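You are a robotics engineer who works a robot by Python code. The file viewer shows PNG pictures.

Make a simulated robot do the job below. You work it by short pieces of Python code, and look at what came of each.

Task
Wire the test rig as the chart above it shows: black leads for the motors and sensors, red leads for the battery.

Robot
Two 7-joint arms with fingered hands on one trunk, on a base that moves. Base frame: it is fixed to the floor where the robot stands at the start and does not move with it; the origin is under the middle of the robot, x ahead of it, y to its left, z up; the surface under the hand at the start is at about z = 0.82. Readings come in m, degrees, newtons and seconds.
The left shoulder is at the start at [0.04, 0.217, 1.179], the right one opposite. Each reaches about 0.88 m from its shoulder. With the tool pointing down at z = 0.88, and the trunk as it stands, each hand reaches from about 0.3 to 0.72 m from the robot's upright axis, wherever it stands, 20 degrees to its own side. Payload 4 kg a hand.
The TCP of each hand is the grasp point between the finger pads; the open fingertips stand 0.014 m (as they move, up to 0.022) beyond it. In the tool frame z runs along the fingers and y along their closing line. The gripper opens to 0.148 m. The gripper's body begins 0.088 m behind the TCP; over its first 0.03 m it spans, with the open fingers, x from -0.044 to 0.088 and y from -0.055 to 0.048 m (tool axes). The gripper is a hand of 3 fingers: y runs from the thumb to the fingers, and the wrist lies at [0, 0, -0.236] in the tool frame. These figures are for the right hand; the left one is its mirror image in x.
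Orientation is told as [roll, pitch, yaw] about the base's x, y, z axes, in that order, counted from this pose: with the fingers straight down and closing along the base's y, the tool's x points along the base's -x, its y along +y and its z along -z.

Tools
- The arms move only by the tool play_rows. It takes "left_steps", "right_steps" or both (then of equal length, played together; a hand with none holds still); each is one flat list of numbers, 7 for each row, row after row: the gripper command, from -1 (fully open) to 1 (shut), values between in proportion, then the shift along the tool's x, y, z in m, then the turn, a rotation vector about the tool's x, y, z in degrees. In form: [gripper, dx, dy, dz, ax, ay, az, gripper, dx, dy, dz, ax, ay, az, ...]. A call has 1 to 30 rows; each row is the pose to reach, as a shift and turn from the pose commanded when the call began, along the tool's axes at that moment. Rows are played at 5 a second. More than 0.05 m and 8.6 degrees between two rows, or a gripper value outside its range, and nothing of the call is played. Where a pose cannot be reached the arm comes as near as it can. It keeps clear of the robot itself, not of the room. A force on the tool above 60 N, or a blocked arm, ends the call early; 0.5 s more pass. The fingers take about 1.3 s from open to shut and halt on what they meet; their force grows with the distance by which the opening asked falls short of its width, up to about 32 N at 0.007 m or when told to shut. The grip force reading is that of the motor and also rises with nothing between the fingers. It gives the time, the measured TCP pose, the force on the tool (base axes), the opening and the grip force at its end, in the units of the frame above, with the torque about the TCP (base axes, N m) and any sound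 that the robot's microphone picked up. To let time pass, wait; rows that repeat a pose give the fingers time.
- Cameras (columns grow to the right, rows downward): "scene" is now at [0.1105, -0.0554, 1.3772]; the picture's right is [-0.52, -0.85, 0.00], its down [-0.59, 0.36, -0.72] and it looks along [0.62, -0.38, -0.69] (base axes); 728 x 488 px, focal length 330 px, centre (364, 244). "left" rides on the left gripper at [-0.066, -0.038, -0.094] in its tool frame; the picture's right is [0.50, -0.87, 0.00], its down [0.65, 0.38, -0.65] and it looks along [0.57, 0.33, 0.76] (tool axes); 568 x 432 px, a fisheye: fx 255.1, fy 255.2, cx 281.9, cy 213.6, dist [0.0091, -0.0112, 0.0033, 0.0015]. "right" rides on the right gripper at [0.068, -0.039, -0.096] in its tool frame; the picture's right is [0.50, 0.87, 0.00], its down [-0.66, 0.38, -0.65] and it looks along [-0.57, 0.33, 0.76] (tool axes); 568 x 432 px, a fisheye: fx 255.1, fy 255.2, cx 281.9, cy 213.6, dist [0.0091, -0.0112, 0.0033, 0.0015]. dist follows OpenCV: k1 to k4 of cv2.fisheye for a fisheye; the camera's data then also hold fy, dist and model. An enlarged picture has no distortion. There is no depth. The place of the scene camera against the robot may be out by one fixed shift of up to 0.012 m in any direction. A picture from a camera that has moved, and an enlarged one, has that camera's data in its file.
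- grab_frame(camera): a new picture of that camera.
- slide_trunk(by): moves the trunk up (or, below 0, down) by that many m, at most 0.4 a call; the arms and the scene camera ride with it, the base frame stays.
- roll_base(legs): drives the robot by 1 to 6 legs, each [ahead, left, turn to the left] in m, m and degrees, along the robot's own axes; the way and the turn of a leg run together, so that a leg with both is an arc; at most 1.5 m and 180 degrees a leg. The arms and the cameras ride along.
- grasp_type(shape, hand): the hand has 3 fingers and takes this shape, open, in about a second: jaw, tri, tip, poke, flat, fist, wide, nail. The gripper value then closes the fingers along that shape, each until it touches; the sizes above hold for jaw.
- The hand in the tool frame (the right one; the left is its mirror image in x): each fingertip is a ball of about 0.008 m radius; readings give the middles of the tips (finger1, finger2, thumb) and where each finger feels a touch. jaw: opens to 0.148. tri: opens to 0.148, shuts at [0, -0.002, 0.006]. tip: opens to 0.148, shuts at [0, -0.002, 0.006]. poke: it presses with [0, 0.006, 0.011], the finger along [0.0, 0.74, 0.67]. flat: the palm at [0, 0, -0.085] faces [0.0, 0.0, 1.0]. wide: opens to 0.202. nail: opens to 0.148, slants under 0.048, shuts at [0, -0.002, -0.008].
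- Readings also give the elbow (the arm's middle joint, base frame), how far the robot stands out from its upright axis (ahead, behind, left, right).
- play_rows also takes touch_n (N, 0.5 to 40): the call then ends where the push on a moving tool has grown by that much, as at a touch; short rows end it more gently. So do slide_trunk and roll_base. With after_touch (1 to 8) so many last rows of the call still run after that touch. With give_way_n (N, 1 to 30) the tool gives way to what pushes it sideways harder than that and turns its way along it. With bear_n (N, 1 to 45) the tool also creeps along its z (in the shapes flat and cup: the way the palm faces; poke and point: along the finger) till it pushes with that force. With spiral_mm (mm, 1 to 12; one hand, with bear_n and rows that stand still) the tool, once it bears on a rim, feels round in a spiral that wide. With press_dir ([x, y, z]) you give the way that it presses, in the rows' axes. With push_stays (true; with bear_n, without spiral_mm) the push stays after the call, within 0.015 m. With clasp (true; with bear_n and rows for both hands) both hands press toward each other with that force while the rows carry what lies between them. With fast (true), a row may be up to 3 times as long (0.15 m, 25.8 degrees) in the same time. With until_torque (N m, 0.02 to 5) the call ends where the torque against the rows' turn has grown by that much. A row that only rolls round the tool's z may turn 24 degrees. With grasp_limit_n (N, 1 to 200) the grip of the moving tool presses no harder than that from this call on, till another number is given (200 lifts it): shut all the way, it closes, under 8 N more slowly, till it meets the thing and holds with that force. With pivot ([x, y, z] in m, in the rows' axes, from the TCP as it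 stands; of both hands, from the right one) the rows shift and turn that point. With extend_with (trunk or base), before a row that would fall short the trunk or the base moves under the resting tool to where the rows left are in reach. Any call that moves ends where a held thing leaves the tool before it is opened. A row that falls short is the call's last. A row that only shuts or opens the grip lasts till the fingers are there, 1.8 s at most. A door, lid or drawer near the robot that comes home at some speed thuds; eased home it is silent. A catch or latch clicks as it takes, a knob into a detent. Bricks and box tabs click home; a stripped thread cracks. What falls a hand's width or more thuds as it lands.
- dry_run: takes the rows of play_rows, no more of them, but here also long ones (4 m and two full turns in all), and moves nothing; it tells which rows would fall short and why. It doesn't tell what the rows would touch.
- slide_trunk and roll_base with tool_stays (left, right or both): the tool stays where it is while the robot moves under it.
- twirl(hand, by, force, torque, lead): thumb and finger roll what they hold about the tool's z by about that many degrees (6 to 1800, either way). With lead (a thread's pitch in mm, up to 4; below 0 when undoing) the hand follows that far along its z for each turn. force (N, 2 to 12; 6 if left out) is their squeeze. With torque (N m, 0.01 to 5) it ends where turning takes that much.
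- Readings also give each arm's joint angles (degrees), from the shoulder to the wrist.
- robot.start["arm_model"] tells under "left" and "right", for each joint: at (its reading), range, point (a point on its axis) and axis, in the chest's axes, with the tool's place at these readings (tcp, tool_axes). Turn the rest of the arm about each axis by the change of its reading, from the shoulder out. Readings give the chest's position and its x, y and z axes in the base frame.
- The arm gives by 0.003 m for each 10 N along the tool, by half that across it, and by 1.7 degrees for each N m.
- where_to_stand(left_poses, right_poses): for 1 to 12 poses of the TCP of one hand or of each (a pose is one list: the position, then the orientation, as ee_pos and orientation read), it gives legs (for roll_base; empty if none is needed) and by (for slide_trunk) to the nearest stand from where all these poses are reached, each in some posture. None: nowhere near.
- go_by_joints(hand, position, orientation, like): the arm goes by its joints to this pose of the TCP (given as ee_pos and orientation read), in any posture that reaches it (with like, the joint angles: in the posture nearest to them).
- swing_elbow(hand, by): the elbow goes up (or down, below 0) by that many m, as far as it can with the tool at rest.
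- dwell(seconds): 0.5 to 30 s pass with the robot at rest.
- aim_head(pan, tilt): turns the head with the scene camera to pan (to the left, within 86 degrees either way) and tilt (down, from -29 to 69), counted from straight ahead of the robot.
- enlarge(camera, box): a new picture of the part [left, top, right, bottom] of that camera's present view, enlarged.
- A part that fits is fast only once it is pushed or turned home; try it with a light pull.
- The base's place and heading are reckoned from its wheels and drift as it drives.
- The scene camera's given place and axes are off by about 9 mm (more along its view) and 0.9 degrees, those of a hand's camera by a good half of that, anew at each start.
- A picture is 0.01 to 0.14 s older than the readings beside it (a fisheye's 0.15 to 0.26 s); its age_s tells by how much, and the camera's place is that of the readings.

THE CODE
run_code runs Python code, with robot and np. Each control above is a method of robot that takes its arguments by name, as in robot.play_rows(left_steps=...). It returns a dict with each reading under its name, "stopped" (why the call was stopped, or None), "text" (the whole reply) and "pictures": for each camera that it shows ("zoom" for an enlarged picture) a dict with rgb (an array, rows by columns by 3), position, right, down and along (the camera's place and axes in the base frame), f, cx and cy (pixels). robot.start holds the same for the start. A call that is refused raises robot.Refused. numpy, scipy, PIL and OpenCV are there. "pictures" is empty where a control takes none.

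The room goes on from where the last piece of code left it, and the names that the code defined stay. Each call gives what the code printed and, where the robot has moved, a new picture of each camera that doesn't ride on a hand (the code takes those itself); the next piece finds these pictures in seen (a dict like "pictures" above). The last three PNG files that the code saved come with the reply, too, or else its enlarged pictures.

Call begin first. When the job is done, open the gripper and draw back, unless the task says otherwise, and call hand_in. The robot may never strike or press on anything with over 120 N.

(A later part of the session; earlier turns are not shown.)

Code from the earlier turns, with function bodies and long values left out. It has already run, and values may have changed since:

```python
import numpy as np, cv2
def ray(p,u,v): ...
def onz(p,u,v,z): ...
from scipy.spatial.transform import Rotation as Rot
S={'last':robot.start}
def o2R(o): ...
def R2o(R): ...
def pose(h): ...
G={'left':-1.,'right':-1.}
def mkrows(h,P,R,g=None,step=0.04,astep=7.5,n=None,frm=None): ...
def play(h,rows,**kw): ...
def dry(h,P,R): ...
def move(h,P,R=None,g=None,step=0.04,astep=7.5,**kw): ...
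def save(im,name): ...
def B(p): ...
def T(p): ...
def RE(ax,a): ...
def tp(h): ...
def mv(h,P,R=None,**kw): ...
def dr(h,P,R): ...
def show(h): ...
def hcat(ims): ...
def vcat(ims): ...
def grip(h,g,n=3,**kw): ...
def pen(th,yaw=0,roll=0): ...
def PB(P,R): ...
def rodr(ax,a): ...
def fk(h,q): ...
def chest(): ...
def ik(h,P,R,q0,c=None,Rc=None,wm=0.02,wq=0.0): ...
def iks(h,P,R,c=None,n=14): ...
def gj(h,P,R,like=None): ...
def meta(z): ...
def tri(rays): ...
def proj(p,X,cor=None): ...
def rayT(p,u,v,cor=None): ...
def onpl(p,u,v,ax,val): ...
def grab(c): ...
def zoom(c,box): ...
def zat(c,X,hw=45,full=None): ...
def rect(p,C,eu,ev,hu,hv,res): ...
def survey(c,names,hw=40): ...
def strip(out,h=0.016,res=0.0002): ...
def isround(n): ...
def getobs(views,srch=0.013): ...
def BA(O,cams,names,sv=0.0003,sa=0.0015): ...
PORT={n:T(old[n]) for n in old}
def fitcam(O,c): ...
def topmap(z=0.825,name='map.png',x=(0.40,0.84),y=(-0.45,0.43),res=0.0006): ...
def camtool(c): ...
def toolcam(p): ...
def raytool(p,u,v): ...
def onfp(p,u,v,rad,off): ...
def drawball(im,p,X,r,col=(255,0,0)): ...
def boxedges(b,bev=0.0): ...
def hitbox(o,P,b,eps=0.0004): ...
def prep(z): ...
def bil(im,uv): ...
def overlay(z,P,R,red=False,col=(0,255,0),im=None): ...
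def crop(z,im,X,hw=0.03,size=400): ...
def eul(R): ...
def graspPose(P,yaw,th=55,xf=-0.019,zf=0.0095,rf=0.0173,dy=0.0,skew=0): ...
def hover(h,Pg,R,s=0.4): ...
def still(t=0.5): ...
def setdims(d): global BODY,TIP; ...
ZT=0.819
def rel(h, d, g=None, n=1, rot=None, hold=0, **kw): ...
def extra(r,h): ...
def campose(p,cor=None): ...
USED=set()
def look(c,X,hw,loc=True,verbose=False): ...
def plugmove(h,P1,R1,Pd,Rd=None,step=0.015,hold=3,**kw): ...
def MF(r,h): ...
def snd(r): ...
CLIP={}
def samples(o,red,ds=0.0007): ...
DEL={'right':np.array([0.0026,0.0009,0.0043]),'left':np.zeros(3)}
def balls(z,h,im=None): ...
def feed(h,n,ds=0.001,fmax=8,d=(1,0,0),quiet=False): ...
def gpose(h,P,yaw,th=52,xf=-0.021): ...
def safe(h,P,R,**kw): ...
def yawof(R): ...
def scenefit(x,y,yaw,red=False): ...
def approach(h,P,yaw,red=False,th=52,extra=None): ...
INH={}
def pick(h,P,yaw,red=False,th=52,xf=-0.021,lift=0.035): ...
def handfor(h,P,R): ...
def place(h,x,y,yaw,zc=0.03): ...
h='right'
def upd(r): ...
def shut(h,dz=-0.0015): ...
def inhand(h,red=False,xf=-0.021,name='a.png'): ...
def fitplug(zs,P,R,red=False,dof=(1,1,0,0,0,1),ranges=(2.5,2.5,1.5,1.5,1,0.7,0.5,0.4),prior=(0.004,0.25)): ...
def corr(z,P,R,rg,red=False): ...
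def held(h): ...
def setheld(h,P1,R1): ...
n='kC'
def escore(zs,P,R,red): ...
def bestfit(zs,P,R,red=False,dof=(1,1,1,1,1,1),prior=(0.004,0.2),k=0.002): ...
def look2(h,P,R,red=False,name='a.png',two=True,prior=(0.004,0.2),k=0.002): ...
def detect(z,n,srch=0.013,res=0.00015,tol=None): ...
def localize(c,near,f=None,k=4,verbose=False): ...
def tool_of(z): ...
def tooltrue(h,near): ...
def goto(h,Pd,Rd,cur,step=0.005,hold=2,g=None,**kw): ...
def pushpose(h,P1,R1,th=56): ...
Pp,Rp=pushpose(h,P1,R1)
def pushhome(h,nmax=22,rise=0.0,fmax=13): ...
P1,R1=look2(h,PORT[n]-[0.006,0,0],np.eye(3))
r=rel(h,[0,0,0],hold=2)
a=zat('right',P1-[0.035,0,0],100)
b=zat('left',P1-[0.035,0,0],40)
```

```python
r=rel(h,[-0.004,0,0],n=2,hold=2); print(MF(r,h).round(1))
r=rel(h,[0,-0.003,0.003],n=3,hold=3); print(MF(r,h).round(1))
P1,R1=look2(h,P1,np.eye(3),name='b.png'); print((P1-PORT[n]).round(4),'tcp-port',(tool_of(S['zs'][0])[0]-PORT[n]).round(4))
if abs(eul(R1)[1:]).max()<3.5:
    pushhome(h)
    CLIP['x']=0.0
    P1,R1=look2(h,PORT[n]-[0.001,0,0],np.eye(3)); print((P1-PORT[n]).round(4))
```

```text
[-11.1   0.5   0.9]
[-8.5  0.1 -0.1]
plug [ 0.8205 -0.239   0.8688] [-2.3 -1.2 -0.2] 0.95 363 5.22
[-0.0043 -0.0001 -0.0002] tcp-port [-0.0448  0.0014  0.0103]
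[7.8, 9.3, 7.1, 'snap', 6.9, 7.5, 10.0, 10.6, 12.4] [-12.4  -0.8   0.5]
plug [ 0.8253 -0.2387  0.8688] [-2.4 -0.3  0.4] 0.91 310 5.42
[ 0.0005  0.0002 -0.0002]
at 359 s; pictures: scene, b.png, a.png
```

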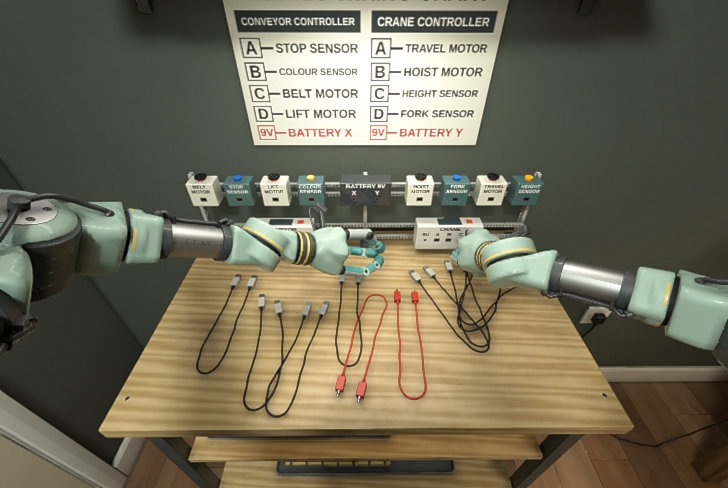

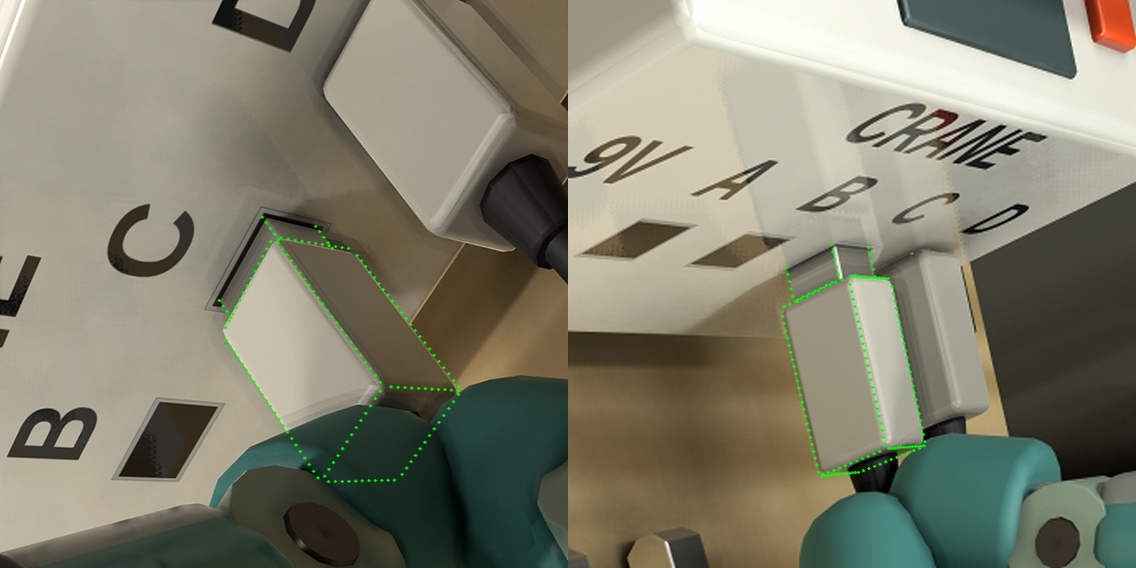

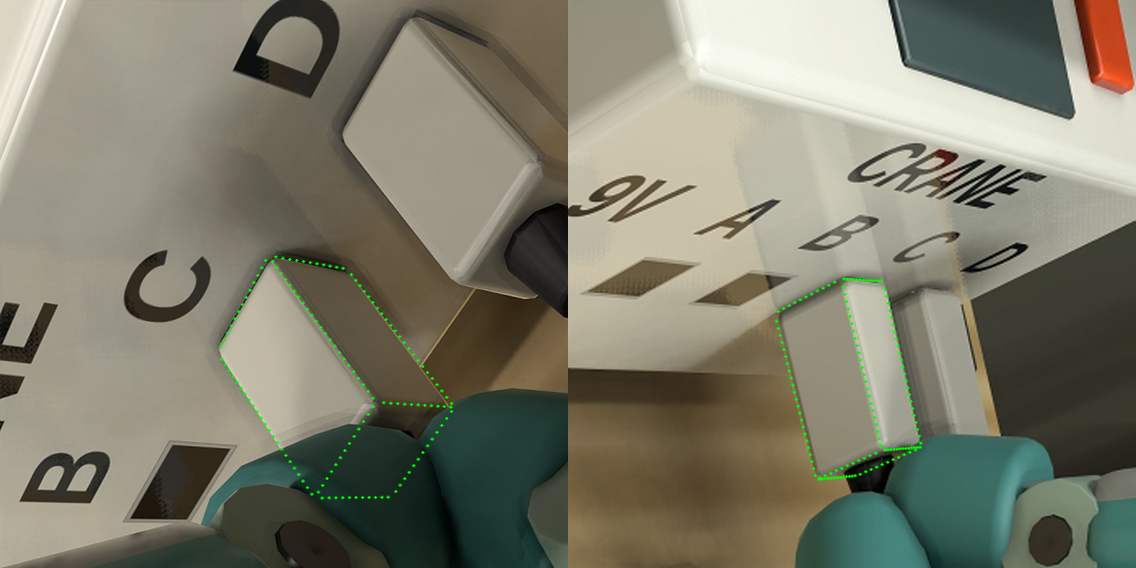

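```python
def finish(h,n,red=False,two=True,up=0.045):
    log=[]
    for i in range(14):
        r=rel(h,[-0.0015 if i<4 else -0.001,0,0],hold=2); F=MF(r,h); log.append(round(float(F[0]),1))
        if r.get('heard'): log.append(r['heard'])
        if F[0]>2.2: break
    print('pull',log)
    rel(h,[0.001,0,0],g=0.76,hold=4); r=rel(h,[-0.012,0,up],n=6,hold=2); print(MF(r,h).round(1))
    USED.add(n); CLIP['x']=0.0
    P1,R1=look2(h,PORT[n],np.eye(3),red,two=two,name='b.png'); print(n,'gap',(P1-PORT[n]).round(4)); CLIP.clear()
finish(h,n)
mv(h,[0.72,-0.30,1.0],pen(56)); mv(h,[0.66,-0.44,1.05],pen(60)); still()
_=topmap(y=(-0.45,0.0))
```

```text
pull [-12.3, -10.2, -7.6, -4.8, -2.6, -1.9, -0.1, 0.8, 2.6]
[-0.1 -0.1 -0.4]
plug [ 0.8252 -0.2389  0.8693] [-2.4  1.3  0.7] 0.94 316 4.95
kC gap [0.0004 0.     0.0003]
at 373 s; pictures: scene, b.png, map.png
```

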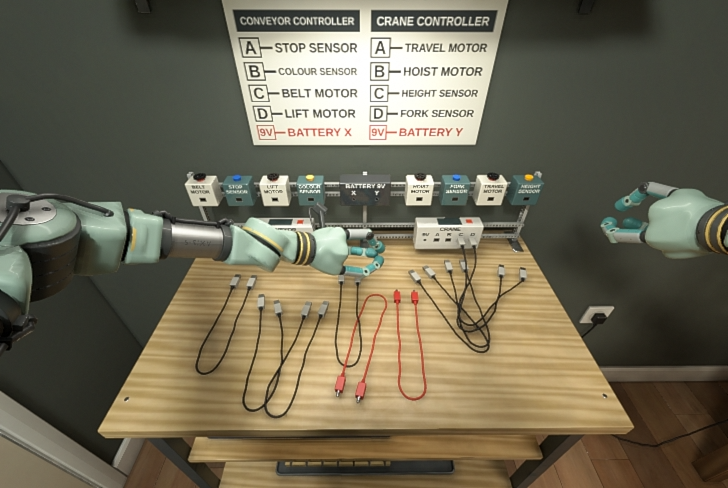

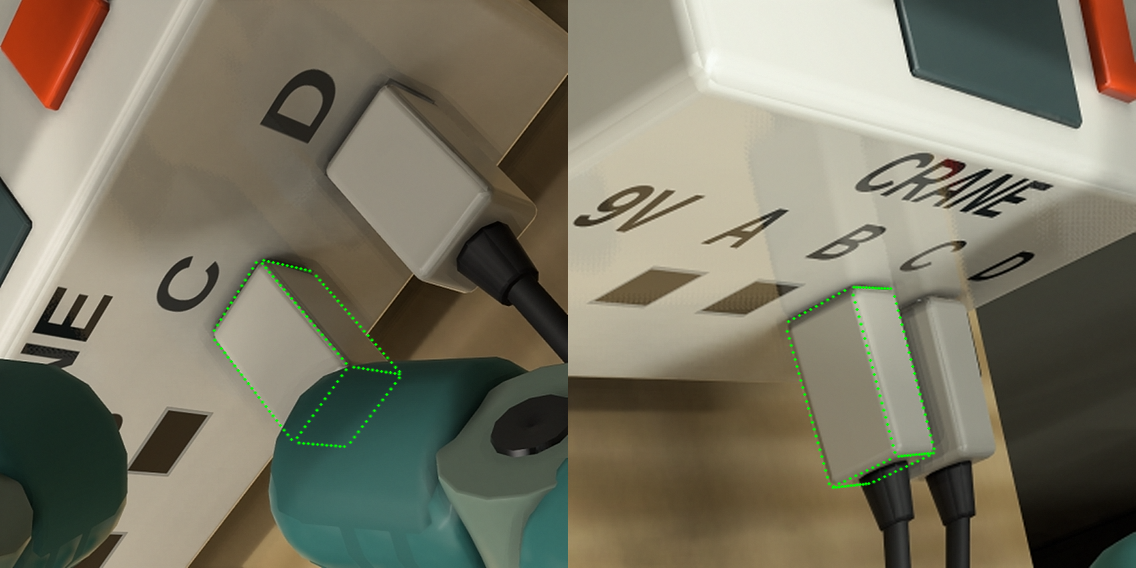

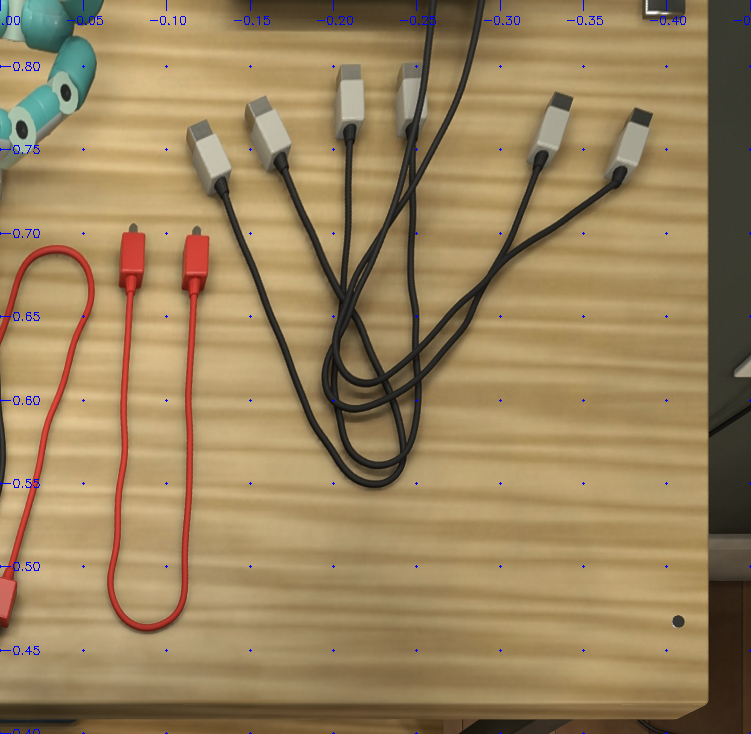

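```python
def pick(h,P,yaw,red=False,th=52,xf=-0.020,lift=0.035,maxup=0.0028):
    Pg,Rg=gpose(h,P,yaw,th,xf)
    mv(h,Pg+[0,0,0.03],Rg); mv(h,Pg+[0,0,0.012],Rg); still(0.6)
    z=look(h,P-RE('z',yaw)[:,0]*0.008,62,loc=False)
    P1,R1,sc,n=fitplug([z],P,RE('z',yaw),red,ranges=(2.5,2,1.5,1,.7,.5,.4)); print('low',P1.round(4),eul(R1),round(sc,2),n)
    if np.linalg.norm(P1-P)>0.004 or sc<0.75: 
        save(overlay(z,P1,R1,red),'a.png'); raise RuntimeError('plug moved')
    Pg,_=gpose(h,P1,yaw,th,xf); d=Pg-toolcam(z)[0]
    rel(h,[d[0],d[1],0],hold=1)
    r=rel(h,[0,0,d[2]-0.004],n=8,touch_n=2); still()
    z=look(h,P1-RE('z',yaw)[:,0]*0.008,62,loc=False)
    P2,R2,sc,n=fitplug([z],P1,R1,red,dof=(1,1,0,0,0,1),ranges=(2,1.5,1,.7,.5,.4))
    e=RE('z',-yaw)@(toolcam(z)[0]-gpose(h,P2,yaw,th,xf)[0]); print('down at',e.round(4),eul(R2),MF(S['last'],h).round(1))
    if e[2]>maxup:
        save(hcat([grab(h)['rgb'],overlay(z,P2,R2,red)]),'a.png'); raise RuntimeError('too high')
    c=RE('z',yaw)@np.array([-e[0],-e[1],0])*0.8
    r=rel(h,c+[0,0,-0.0015-max(0,e[2]-0.001)],g=1,n=3,hold=7,grasp_limit_n=20); print('shut',r[h+'_width'],r[h+'_finger_force'],MF(r,h).round(1),r.get(h+'_touch'))
    r=rel(h,[0,0,lift],n=5,hold=2); print('lift',r[h+'_width'],MF(r,h).round(1),r.get(h+'_touch'))
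    inhand(h,red,xf)
def place(h,x,y,yaw,zc=0.03):
    Ph,Rh=handfor(h,[x,y,ZT+0.006],RE('z',yaw)); Rh=pen(52,R2o(Rh)[2]-90)
    Ph=np.array([x,y,ZT+0.006])-Rh@INH[h][0]
    safe(h,Ph+[0,0,zc],Rh,step=0.015); mv(h,Ph+[0,0,0.01],Rh)
    r=rel(h,[0,0,-0.012],n=6,touch_n=2); rel(h,[0,0,0.002])
    rel(h,[0,0,0.001],g=0.72,hold=4); rel(h,[0,0,0.05],n=5,hold=1)
def parkL():
    p=tp('left')[0]
    if p[1]<0.1: mv('left',[0.69,0.08,1.02],pen(65,-45))
    mv('left',[0.66,0.36,1.07],pen(62,-10))
def parkR():
    p=tp('right')[0]
    if p[2]<0.99: mv('right',[min(p[0],0.72),p[1],1.02])
    mv('right',[0.66,-0.44,1.06],pen(60))
parkL()
P,yaw,im=scenefit(0.755,-0.123,20)
P,yaw=approach('right',P,yaw,extra=im); show('right')
```

```text
scene [ 0.7521 -0.1219  0.825 ] [ 0.   0.  23.9] 0.93 267
flat [ 0.7524 -0.1213  0.825 ] [ 0.   0.  23.7] 0.81 257
free [ 0.7529 -0.1207  0.8244] [-1.8 -3.  22.1] 1.0 257
right T pos [ 0.7251 -0.1622  0.8822] ori [-5.20e+01  1.00e-01  1.14e+02] F [-0.5 -0.1 -0.4] w 0.03 gf 0.1 elbow [ 0.38 -0.45  1.09] q [73.0, 43.1, -91.7, 99.3, 45.5, -46.5, -111.7]
at 382 s; pictures: scene, a.png
```

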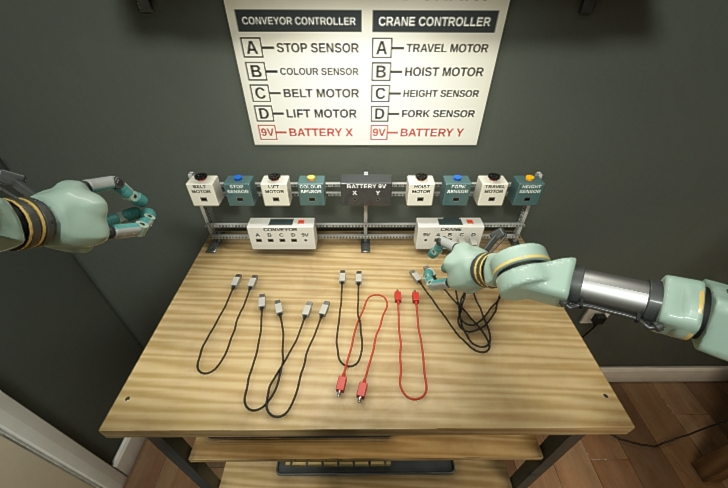

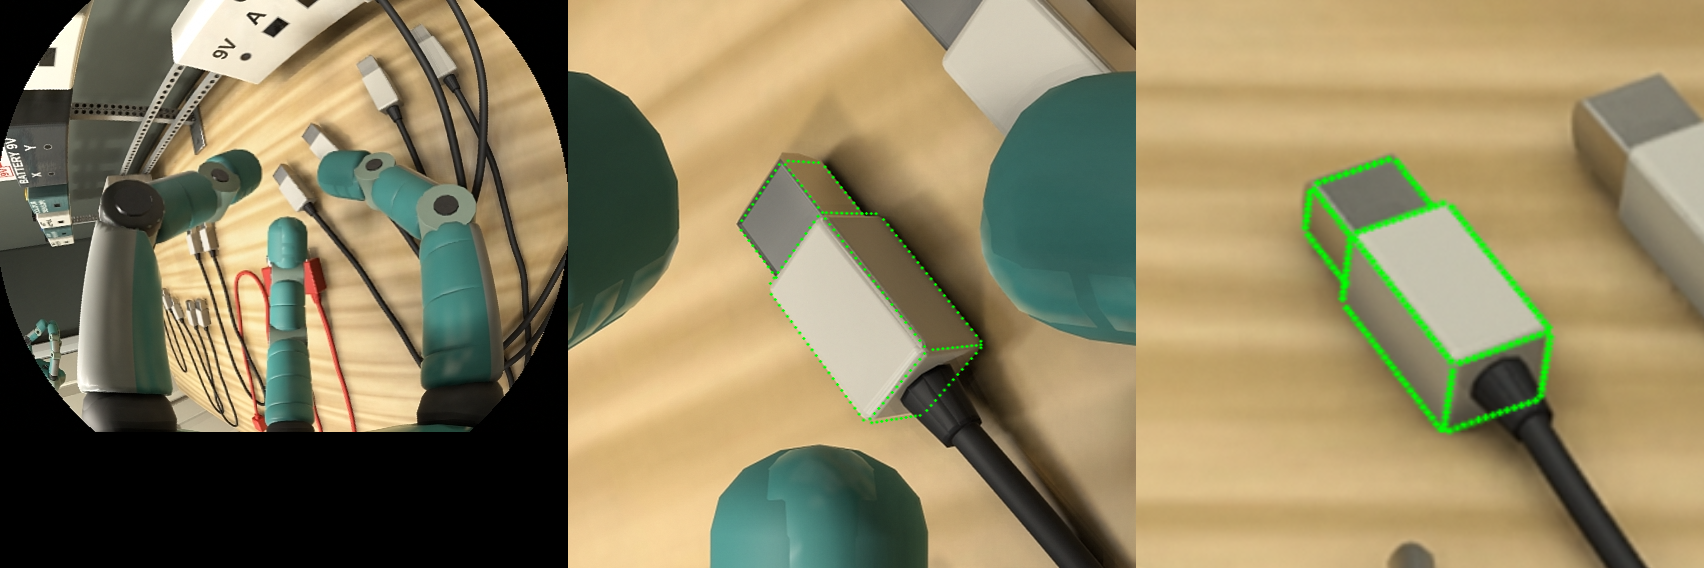

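```python
pick('right',P,yaw,th=48,lift=0.02)
place('right',0.785,-0.068,15,zc=0.02)
parkR(); still()
_=topmap(y=(-0.45,0.1))
```

```text
low [ 0.7536 -0.1218  0.825 ] [ 0.   0.  23.4] 0.9 193
STOP stopped in row 8 (right hand): the force on the tool changed by as much as was asked; the commanded pose now lies on the row's line, as far along as the tool got
down at [-0.0002 -0.0007  0.001 ] [ 0.   0.  23.6] [-0.2 -0.1  2. ]
shut 0.0071 20.1 [ 0.1 -0.2  0.4] [[0.0064, 0.0054, 0.0051], [-0.0078, 0.0051, 0.0054], [-0.0001, 0.0011, 0.0058]]
lift 0.0071 [-0.3  0.  -0.2] [[0.0058, 0.0056, 0.0046], [-0.008, 0.005, 0.005], [0.0005, 0.0009, 0.0061]]
inhand [ 0.0222 -0.0035 -0.0127] [ 1.6 -5.6  0.6] 0.95 64
STOP stopped in row 6 (right hand): the force on the tool changed by as much as was asked; the commanded pose now lies on the row's line, as far along as the tool got
at 405 s; pictures: scene, a.png, map.png
```

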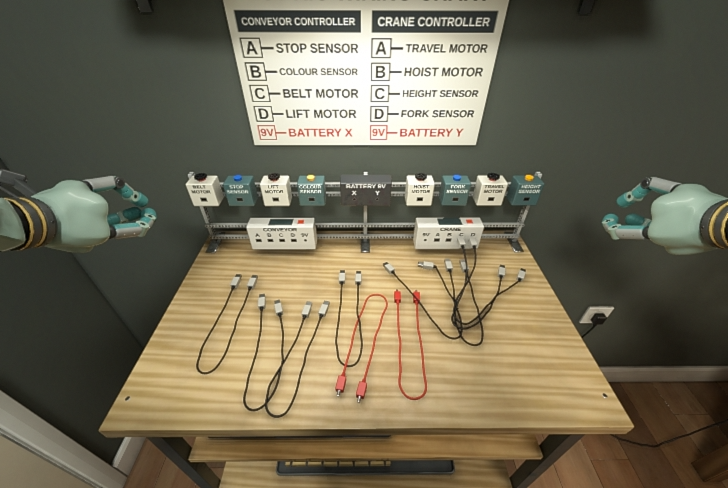

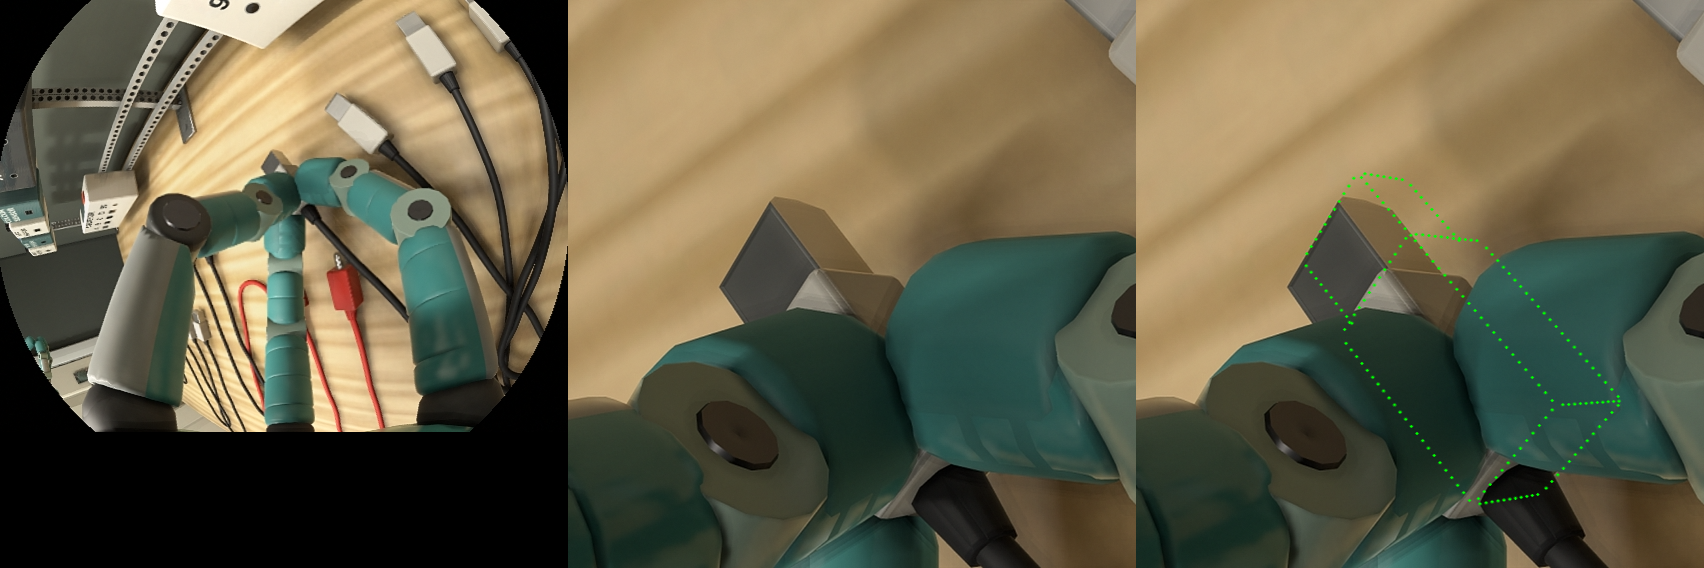

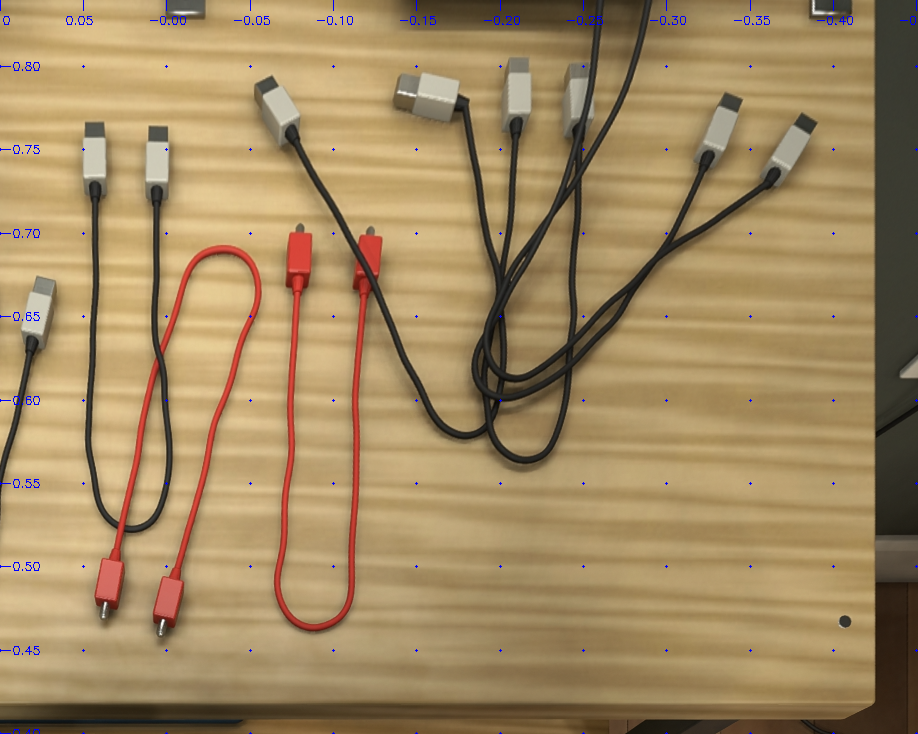

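```python
safe('right',[0.70,-0.15,0.97],pen(50)); r=upd(robot.grasp_type(shape='poke',hand='right')); G['right']=-1
print(r['right_fingertips'],r['right_width'])
safe('left',[0.68,0.15,0.99],pen(70,-60)); still(0.6)
f=grab('left'); Pt,Rt=tp('right'); b=zat('left',Pt+[-0.04,0,0.03],70,f); a=grab('right')
r=grip('right',1,6); print(r['right_fingertips'],r['right_width'],r['right_finger_force'])
b2=zat('left',Pt+[-0.04,0,0.03],70)
save(hcat([a['rgb'],b['rgb'],b2['rgb']]),'a.png')
```

```text
[[0.0165, 0.0093, -0.0309], [-0.0154, 0.0082, -0.0304], [0.0001, 0.0045, 0.0045]] 0.0
[[0.0159, 0.0098, -0.0322], [-0.0173, 0.0093, -0.0324], [-0.0003, -0.0005, 0.006]] 0.0 0.0
at 414 s; pictures: scene, a.png
```

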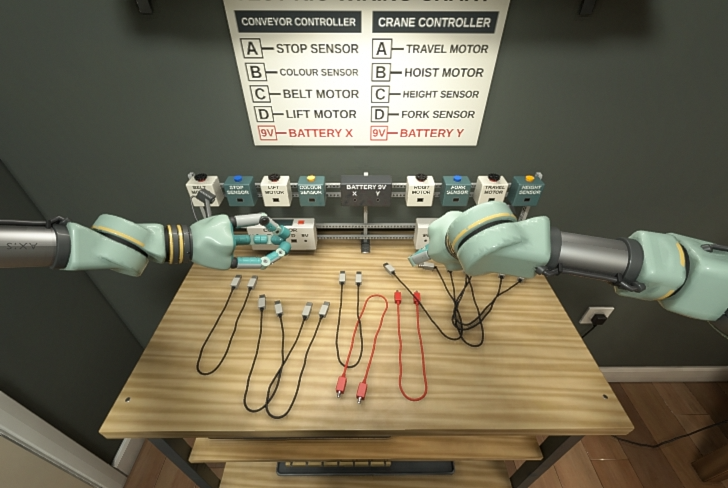

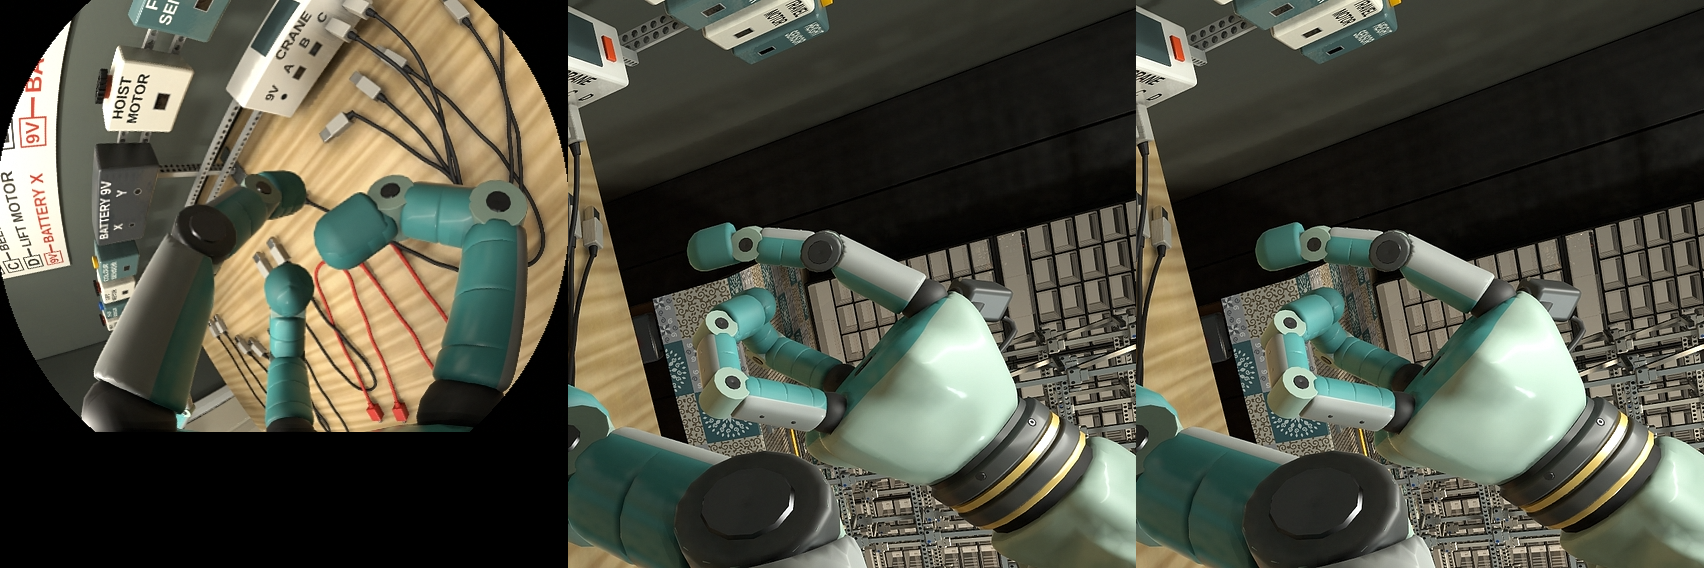

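```python
parkL()
def pokepose(h,x,y,z,th=45,yaw=0):
    R=pen(th,yaw); return np.array([x,y,z])-R@(np.array([0,-0.0005,0.006])+DEL[h]),R
def poke(h,path,th=45,yaw=0,z=None,up=0.05,tn=3):
    z=ZT+0.011 if z is None else z
    Pp,Rp=pokepose(h,*path[0],z,th,yaw)
    safe(h,Pp+[0,0,up],Rp); mv(h,Pp+[0,0,0.018],Rp); still()
    cur=toolcam(grab(h)); r=goto(h,Pp,Rp,cur,step=0.004,hold=0,touch_n=tn)
    if r['stopped']: print('touch on the way down',(toolcam(grab(h))[0]-Pp).round(4)); return r
    for a_,b_ in zip(path[:-1],path[1:]):
        d=np.r_[np.array(b_)-a_,0]; r=rel(h,d,n=int(np.ceil(np.linalg.norm(d)/0.005)),touch_n=tn)
        if r['stopped']: break
    print(MF(r,h).round(1)); return r
h='right'
r=poke(h,[(0.801,-0.168),(0.774,-0.163)],yaw=-20)
a=grab(h); rel(h,[0,0,0.05],n=4,hold=2); b=grab(h)
save(hcat([a['rgb'],b['rgb']]),'a.png')
parkR(); still(); _=topmap(y=(-0.45,0.1),x=(0.5,0.84))
```

```text
[-0.8  0.3 -0.2]
at 427 s; pictures: scene, a.png, map.png
```

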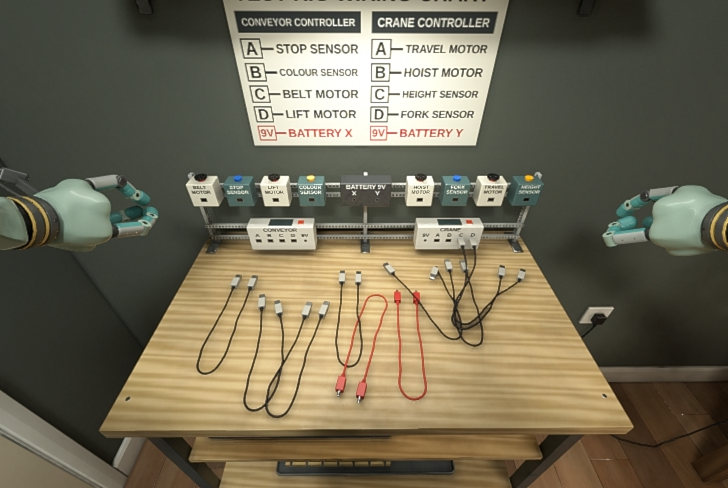

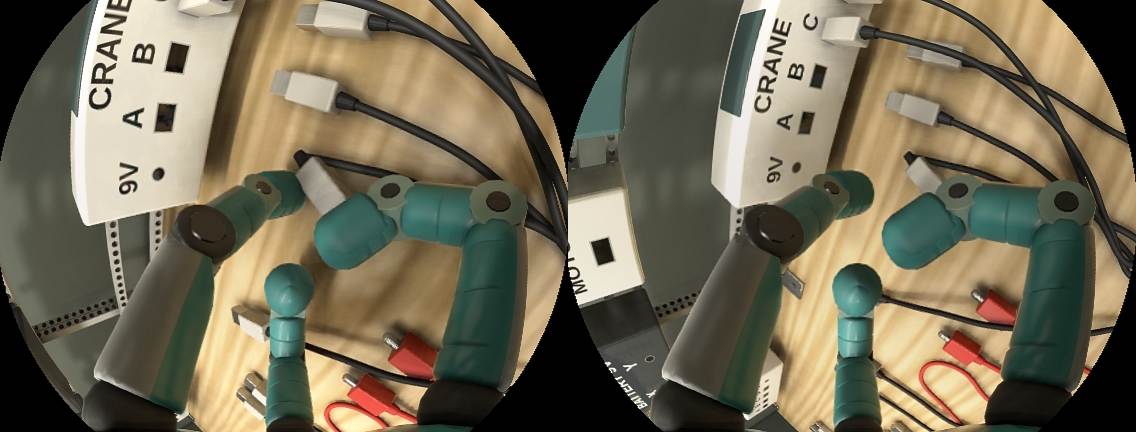

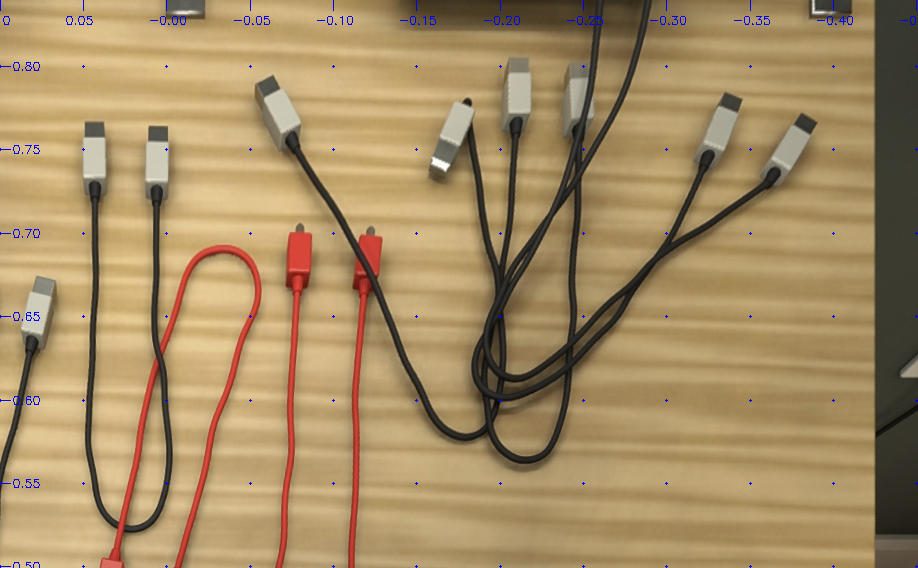

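```python
P,yaw,im=scenefit(0.747,-0.167,153)
bt=P[:2]-0.032*np.array([np.cos(np.radians(yaw)),np.sin(np.radians(yaw))]); print(bt)
path=[tuple(bt+0.031*np.array([np.cos(a_),np.sin(a_)])) for a_ in np.radians(np.linspace(yaw+37,92,8))]
r=poke(h,path,th=42,yaw=-20,z=ZT+0.0135)
a=grab(h); rel(h,[-0.002,0.003,0]); rel(h,[0,0,0.05],n=4,hold=2); b=grab(h)
save(hcat([im,a['rgb'],b['rgb']]),'a.png')
parkR(); still(); _=topmap(y=(-0.45,0.1),x=(0.5,0.84))
```

```text
scene [ 0.7494 -0.1674  0.825 ] [  0.    0.  156.4] 0.96 304
[ 0.77873813 -0.18018903]
[ 0.  -0.1  0.1]
at 446 s; pictures: scene, a.png, map.png
```

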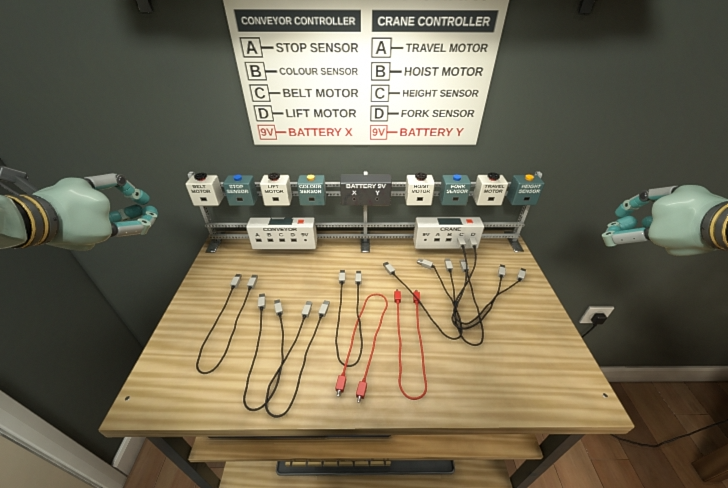

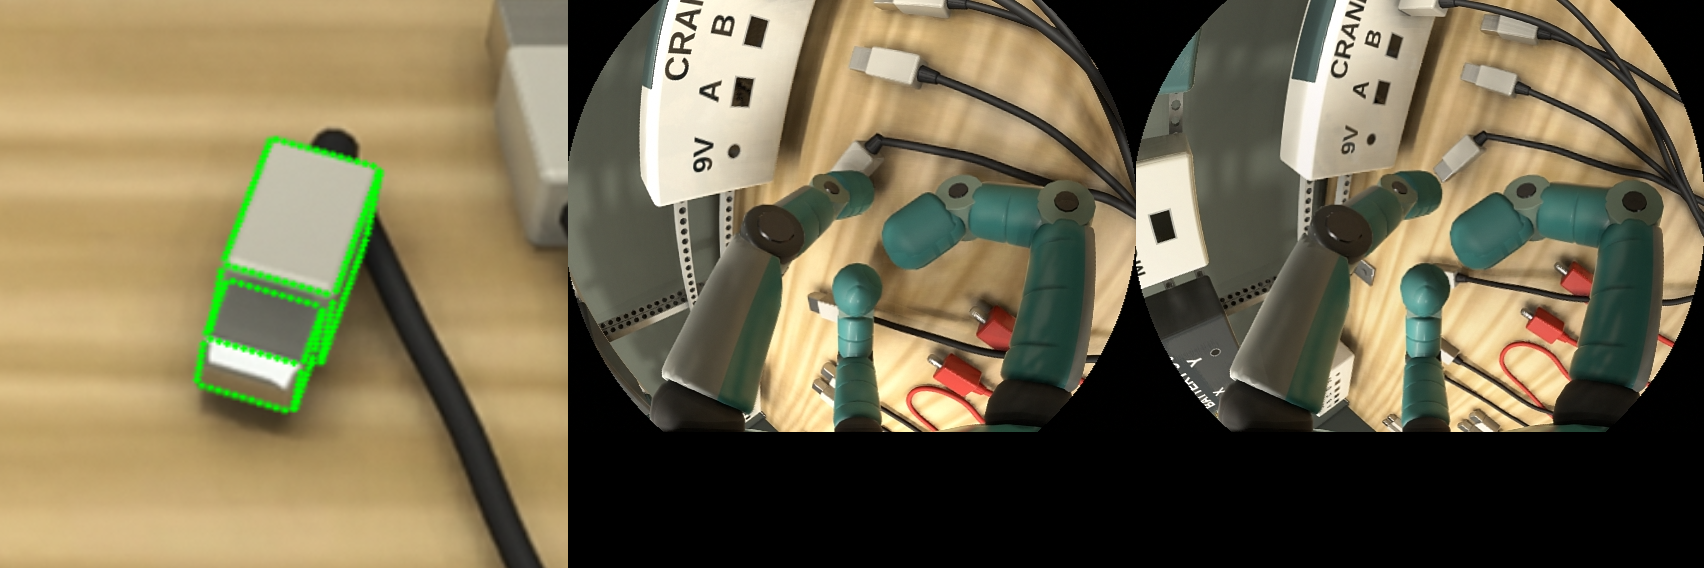

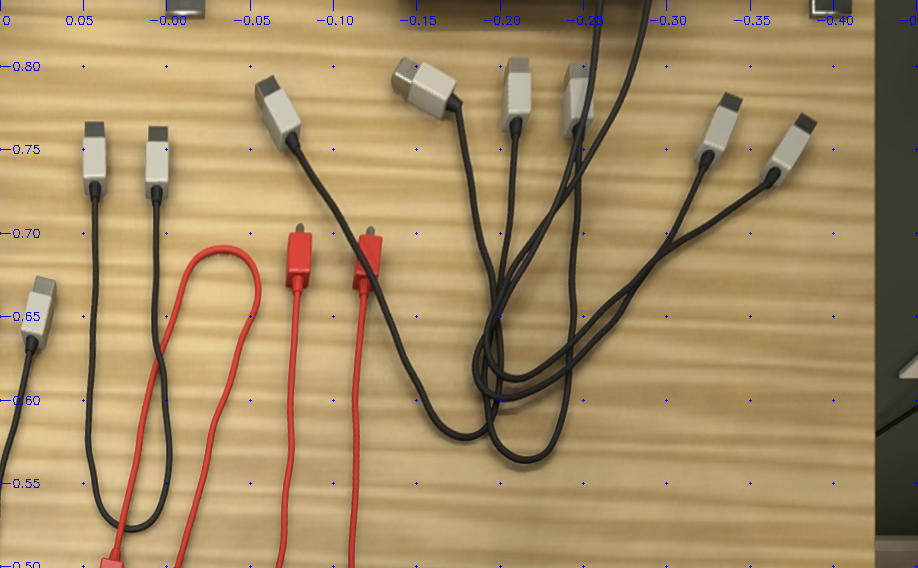

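```python
r=poke(h,[(0.777,-0.190),(0.771,-0.150)],th=42,yaw=-25,z=ZT+0.0105)
a=grab(h); rel(h,[0,-0.003,0]); rel(h,[0,0,0.05],n=4,hold=2); b=grab(h)
save(hcat([a['rgb'],b['rgb']]),'a.png')
parkR(); still(); _=topmap(y=(-0.45,0.1),x=(0.5,0.84))
```

```text
[-0.3  0.1  0.1]
at 461 s; pictures: scene, a.png, map.png
```

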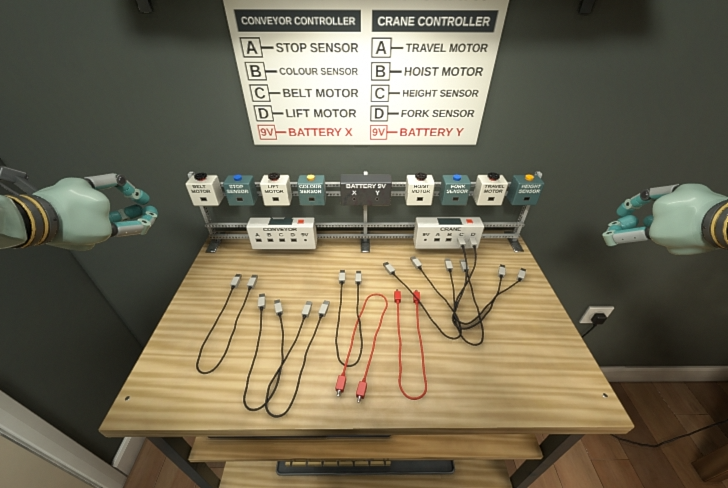

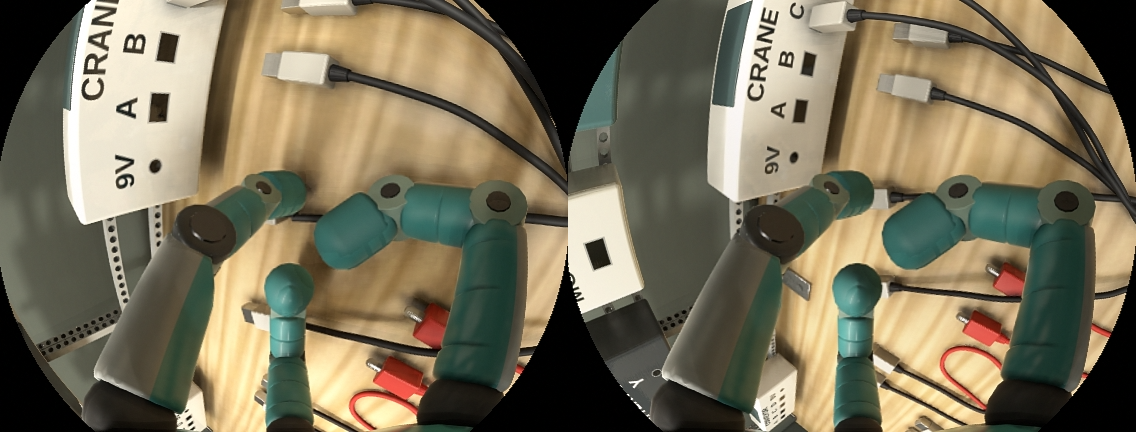

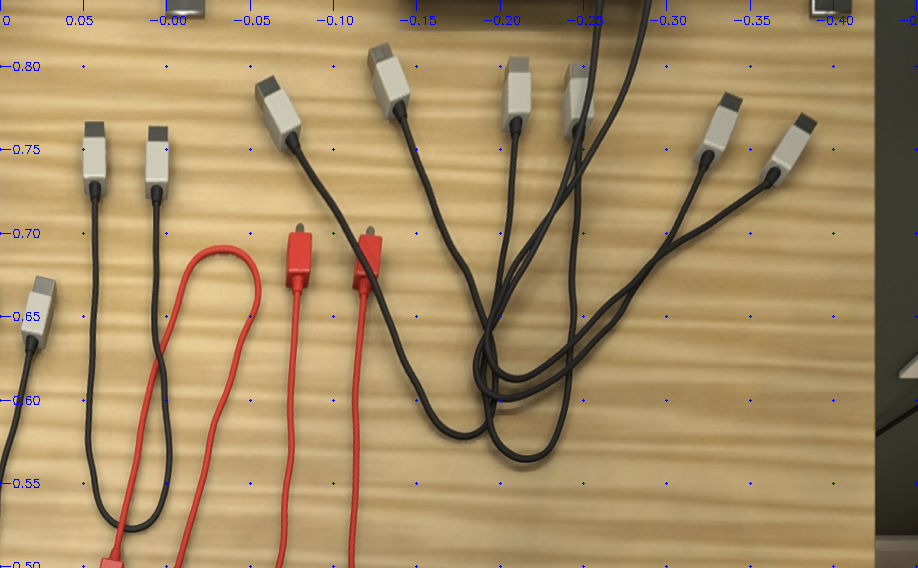

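```python
safe(h,[0.70,-0.25,1.0],pen(45,-35))
r=poke(h,[(0.785,-0.155),(0.785,-0.128)],th=38,yaw=-60,z=ZT+0.0105); rel(h,[0,-0.003,0]); rel(h,[0,0,0.016],n=3)
Pp,Rp=pokepose(h,0.773,-0.2285,ZT+0.0105,38,-60)
mv(h,Pp+[0,0.05,0.018],Rp,step=0.01); r=mv(h,Pp+[0,0,0.018],Rp,step=0.005,touch_n=3); still(); a=grab(h)
r=goto(h,Pp,Rp,toolcam(a),step=0.004,hold=0,touch_n=3); still(); print((toolcam(grab(h))[0]-Pp).round(4))
if not r['stopped']: r=rel(h,[-0.001,0.066,0],n=14,touch_n=3)
b=grab(h); rel(h,[0,-0.003,0]); rel(h,[0,0,0.016],n=3,hold=2); c=grab(h)
save(hcat([a['rgb'],b['rgb'],c['rgb']]),'a.png')
```

```text
[0.2 0.4 0.4]
[-0.0007  0.0003 -0.0017]
at 486 s; pictures: scene, a.png
```

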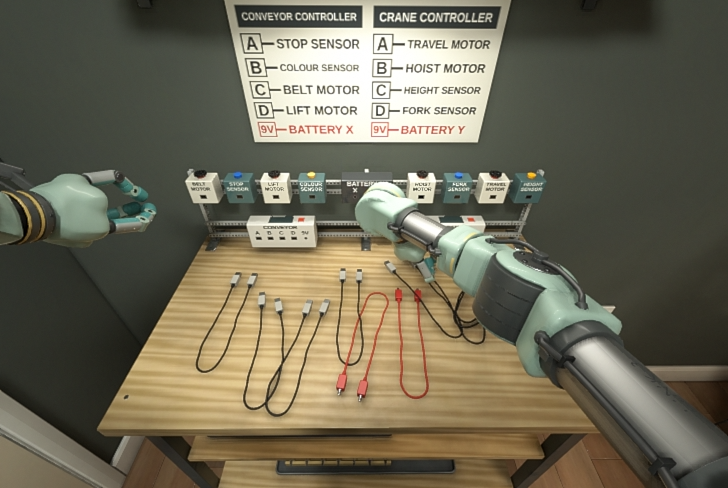

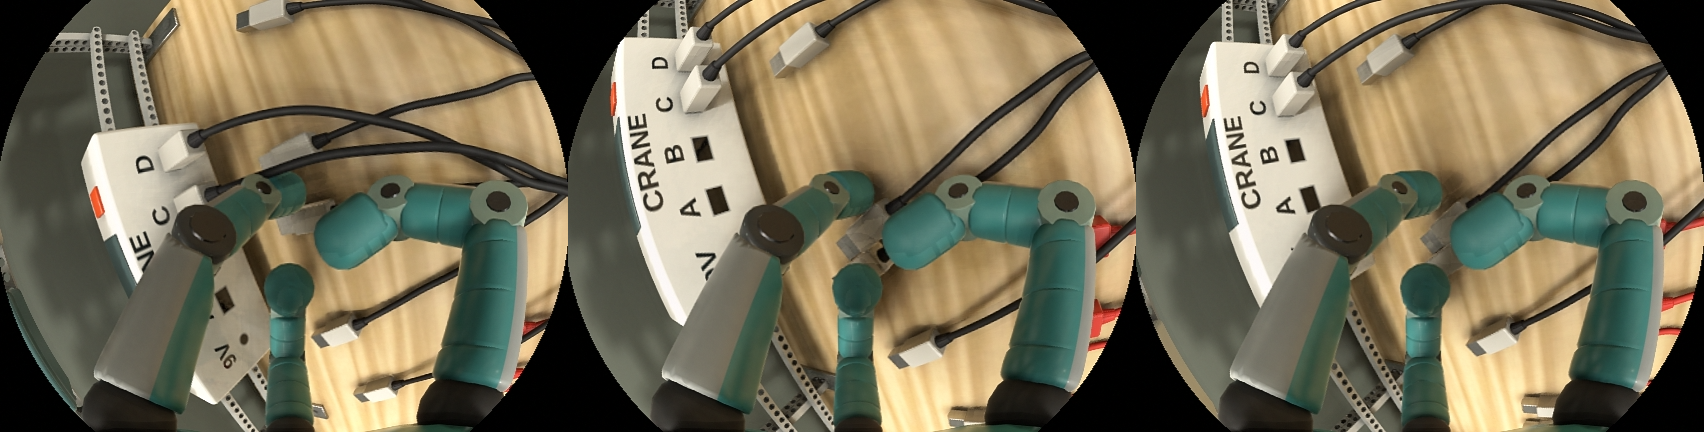

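```python
Pp,Rp=pokepose(h,0.765,-0.264,ZT+0.011,38,-60)
mv(h,Pp+[0,0.05,0.017],Rp,step=0.01); r=mv(h,Pp+[0,0,0.017],Rp,step=0.005,touch_n=3); still(); a=grab(h)
r=goto(h,Pp,Rp,toolcam(a),step=0.004,hold=0,touch_n=3); still(); print((toolcam(grab(h))[0]-Pp).round(4),MF(S['last'],h).round(1)); b=grab(h)
if not r['stopped']: r=rel(h,[-0.003,0.058,0],n=12,touch_n=3)
c=grab(h); rel(h,[0,-0.003,0]); rel(h,[0,0,0.08],n=6,hold=2)
save(hcat([a['rgb'],b['rgb'],c['rgb']]),'a.png')
safe(h,[0.70,-0.25,1.0],pen(45,-35)); parkR(); still(); _=topmap(y=(-0.45,0.1),x=(0.5,0.84))
```

```text
[-0.0003 -0.0023  0.0006] [0.4 2.1 2.3]
at 503 s; pictures: scene, a.png, map.png
```

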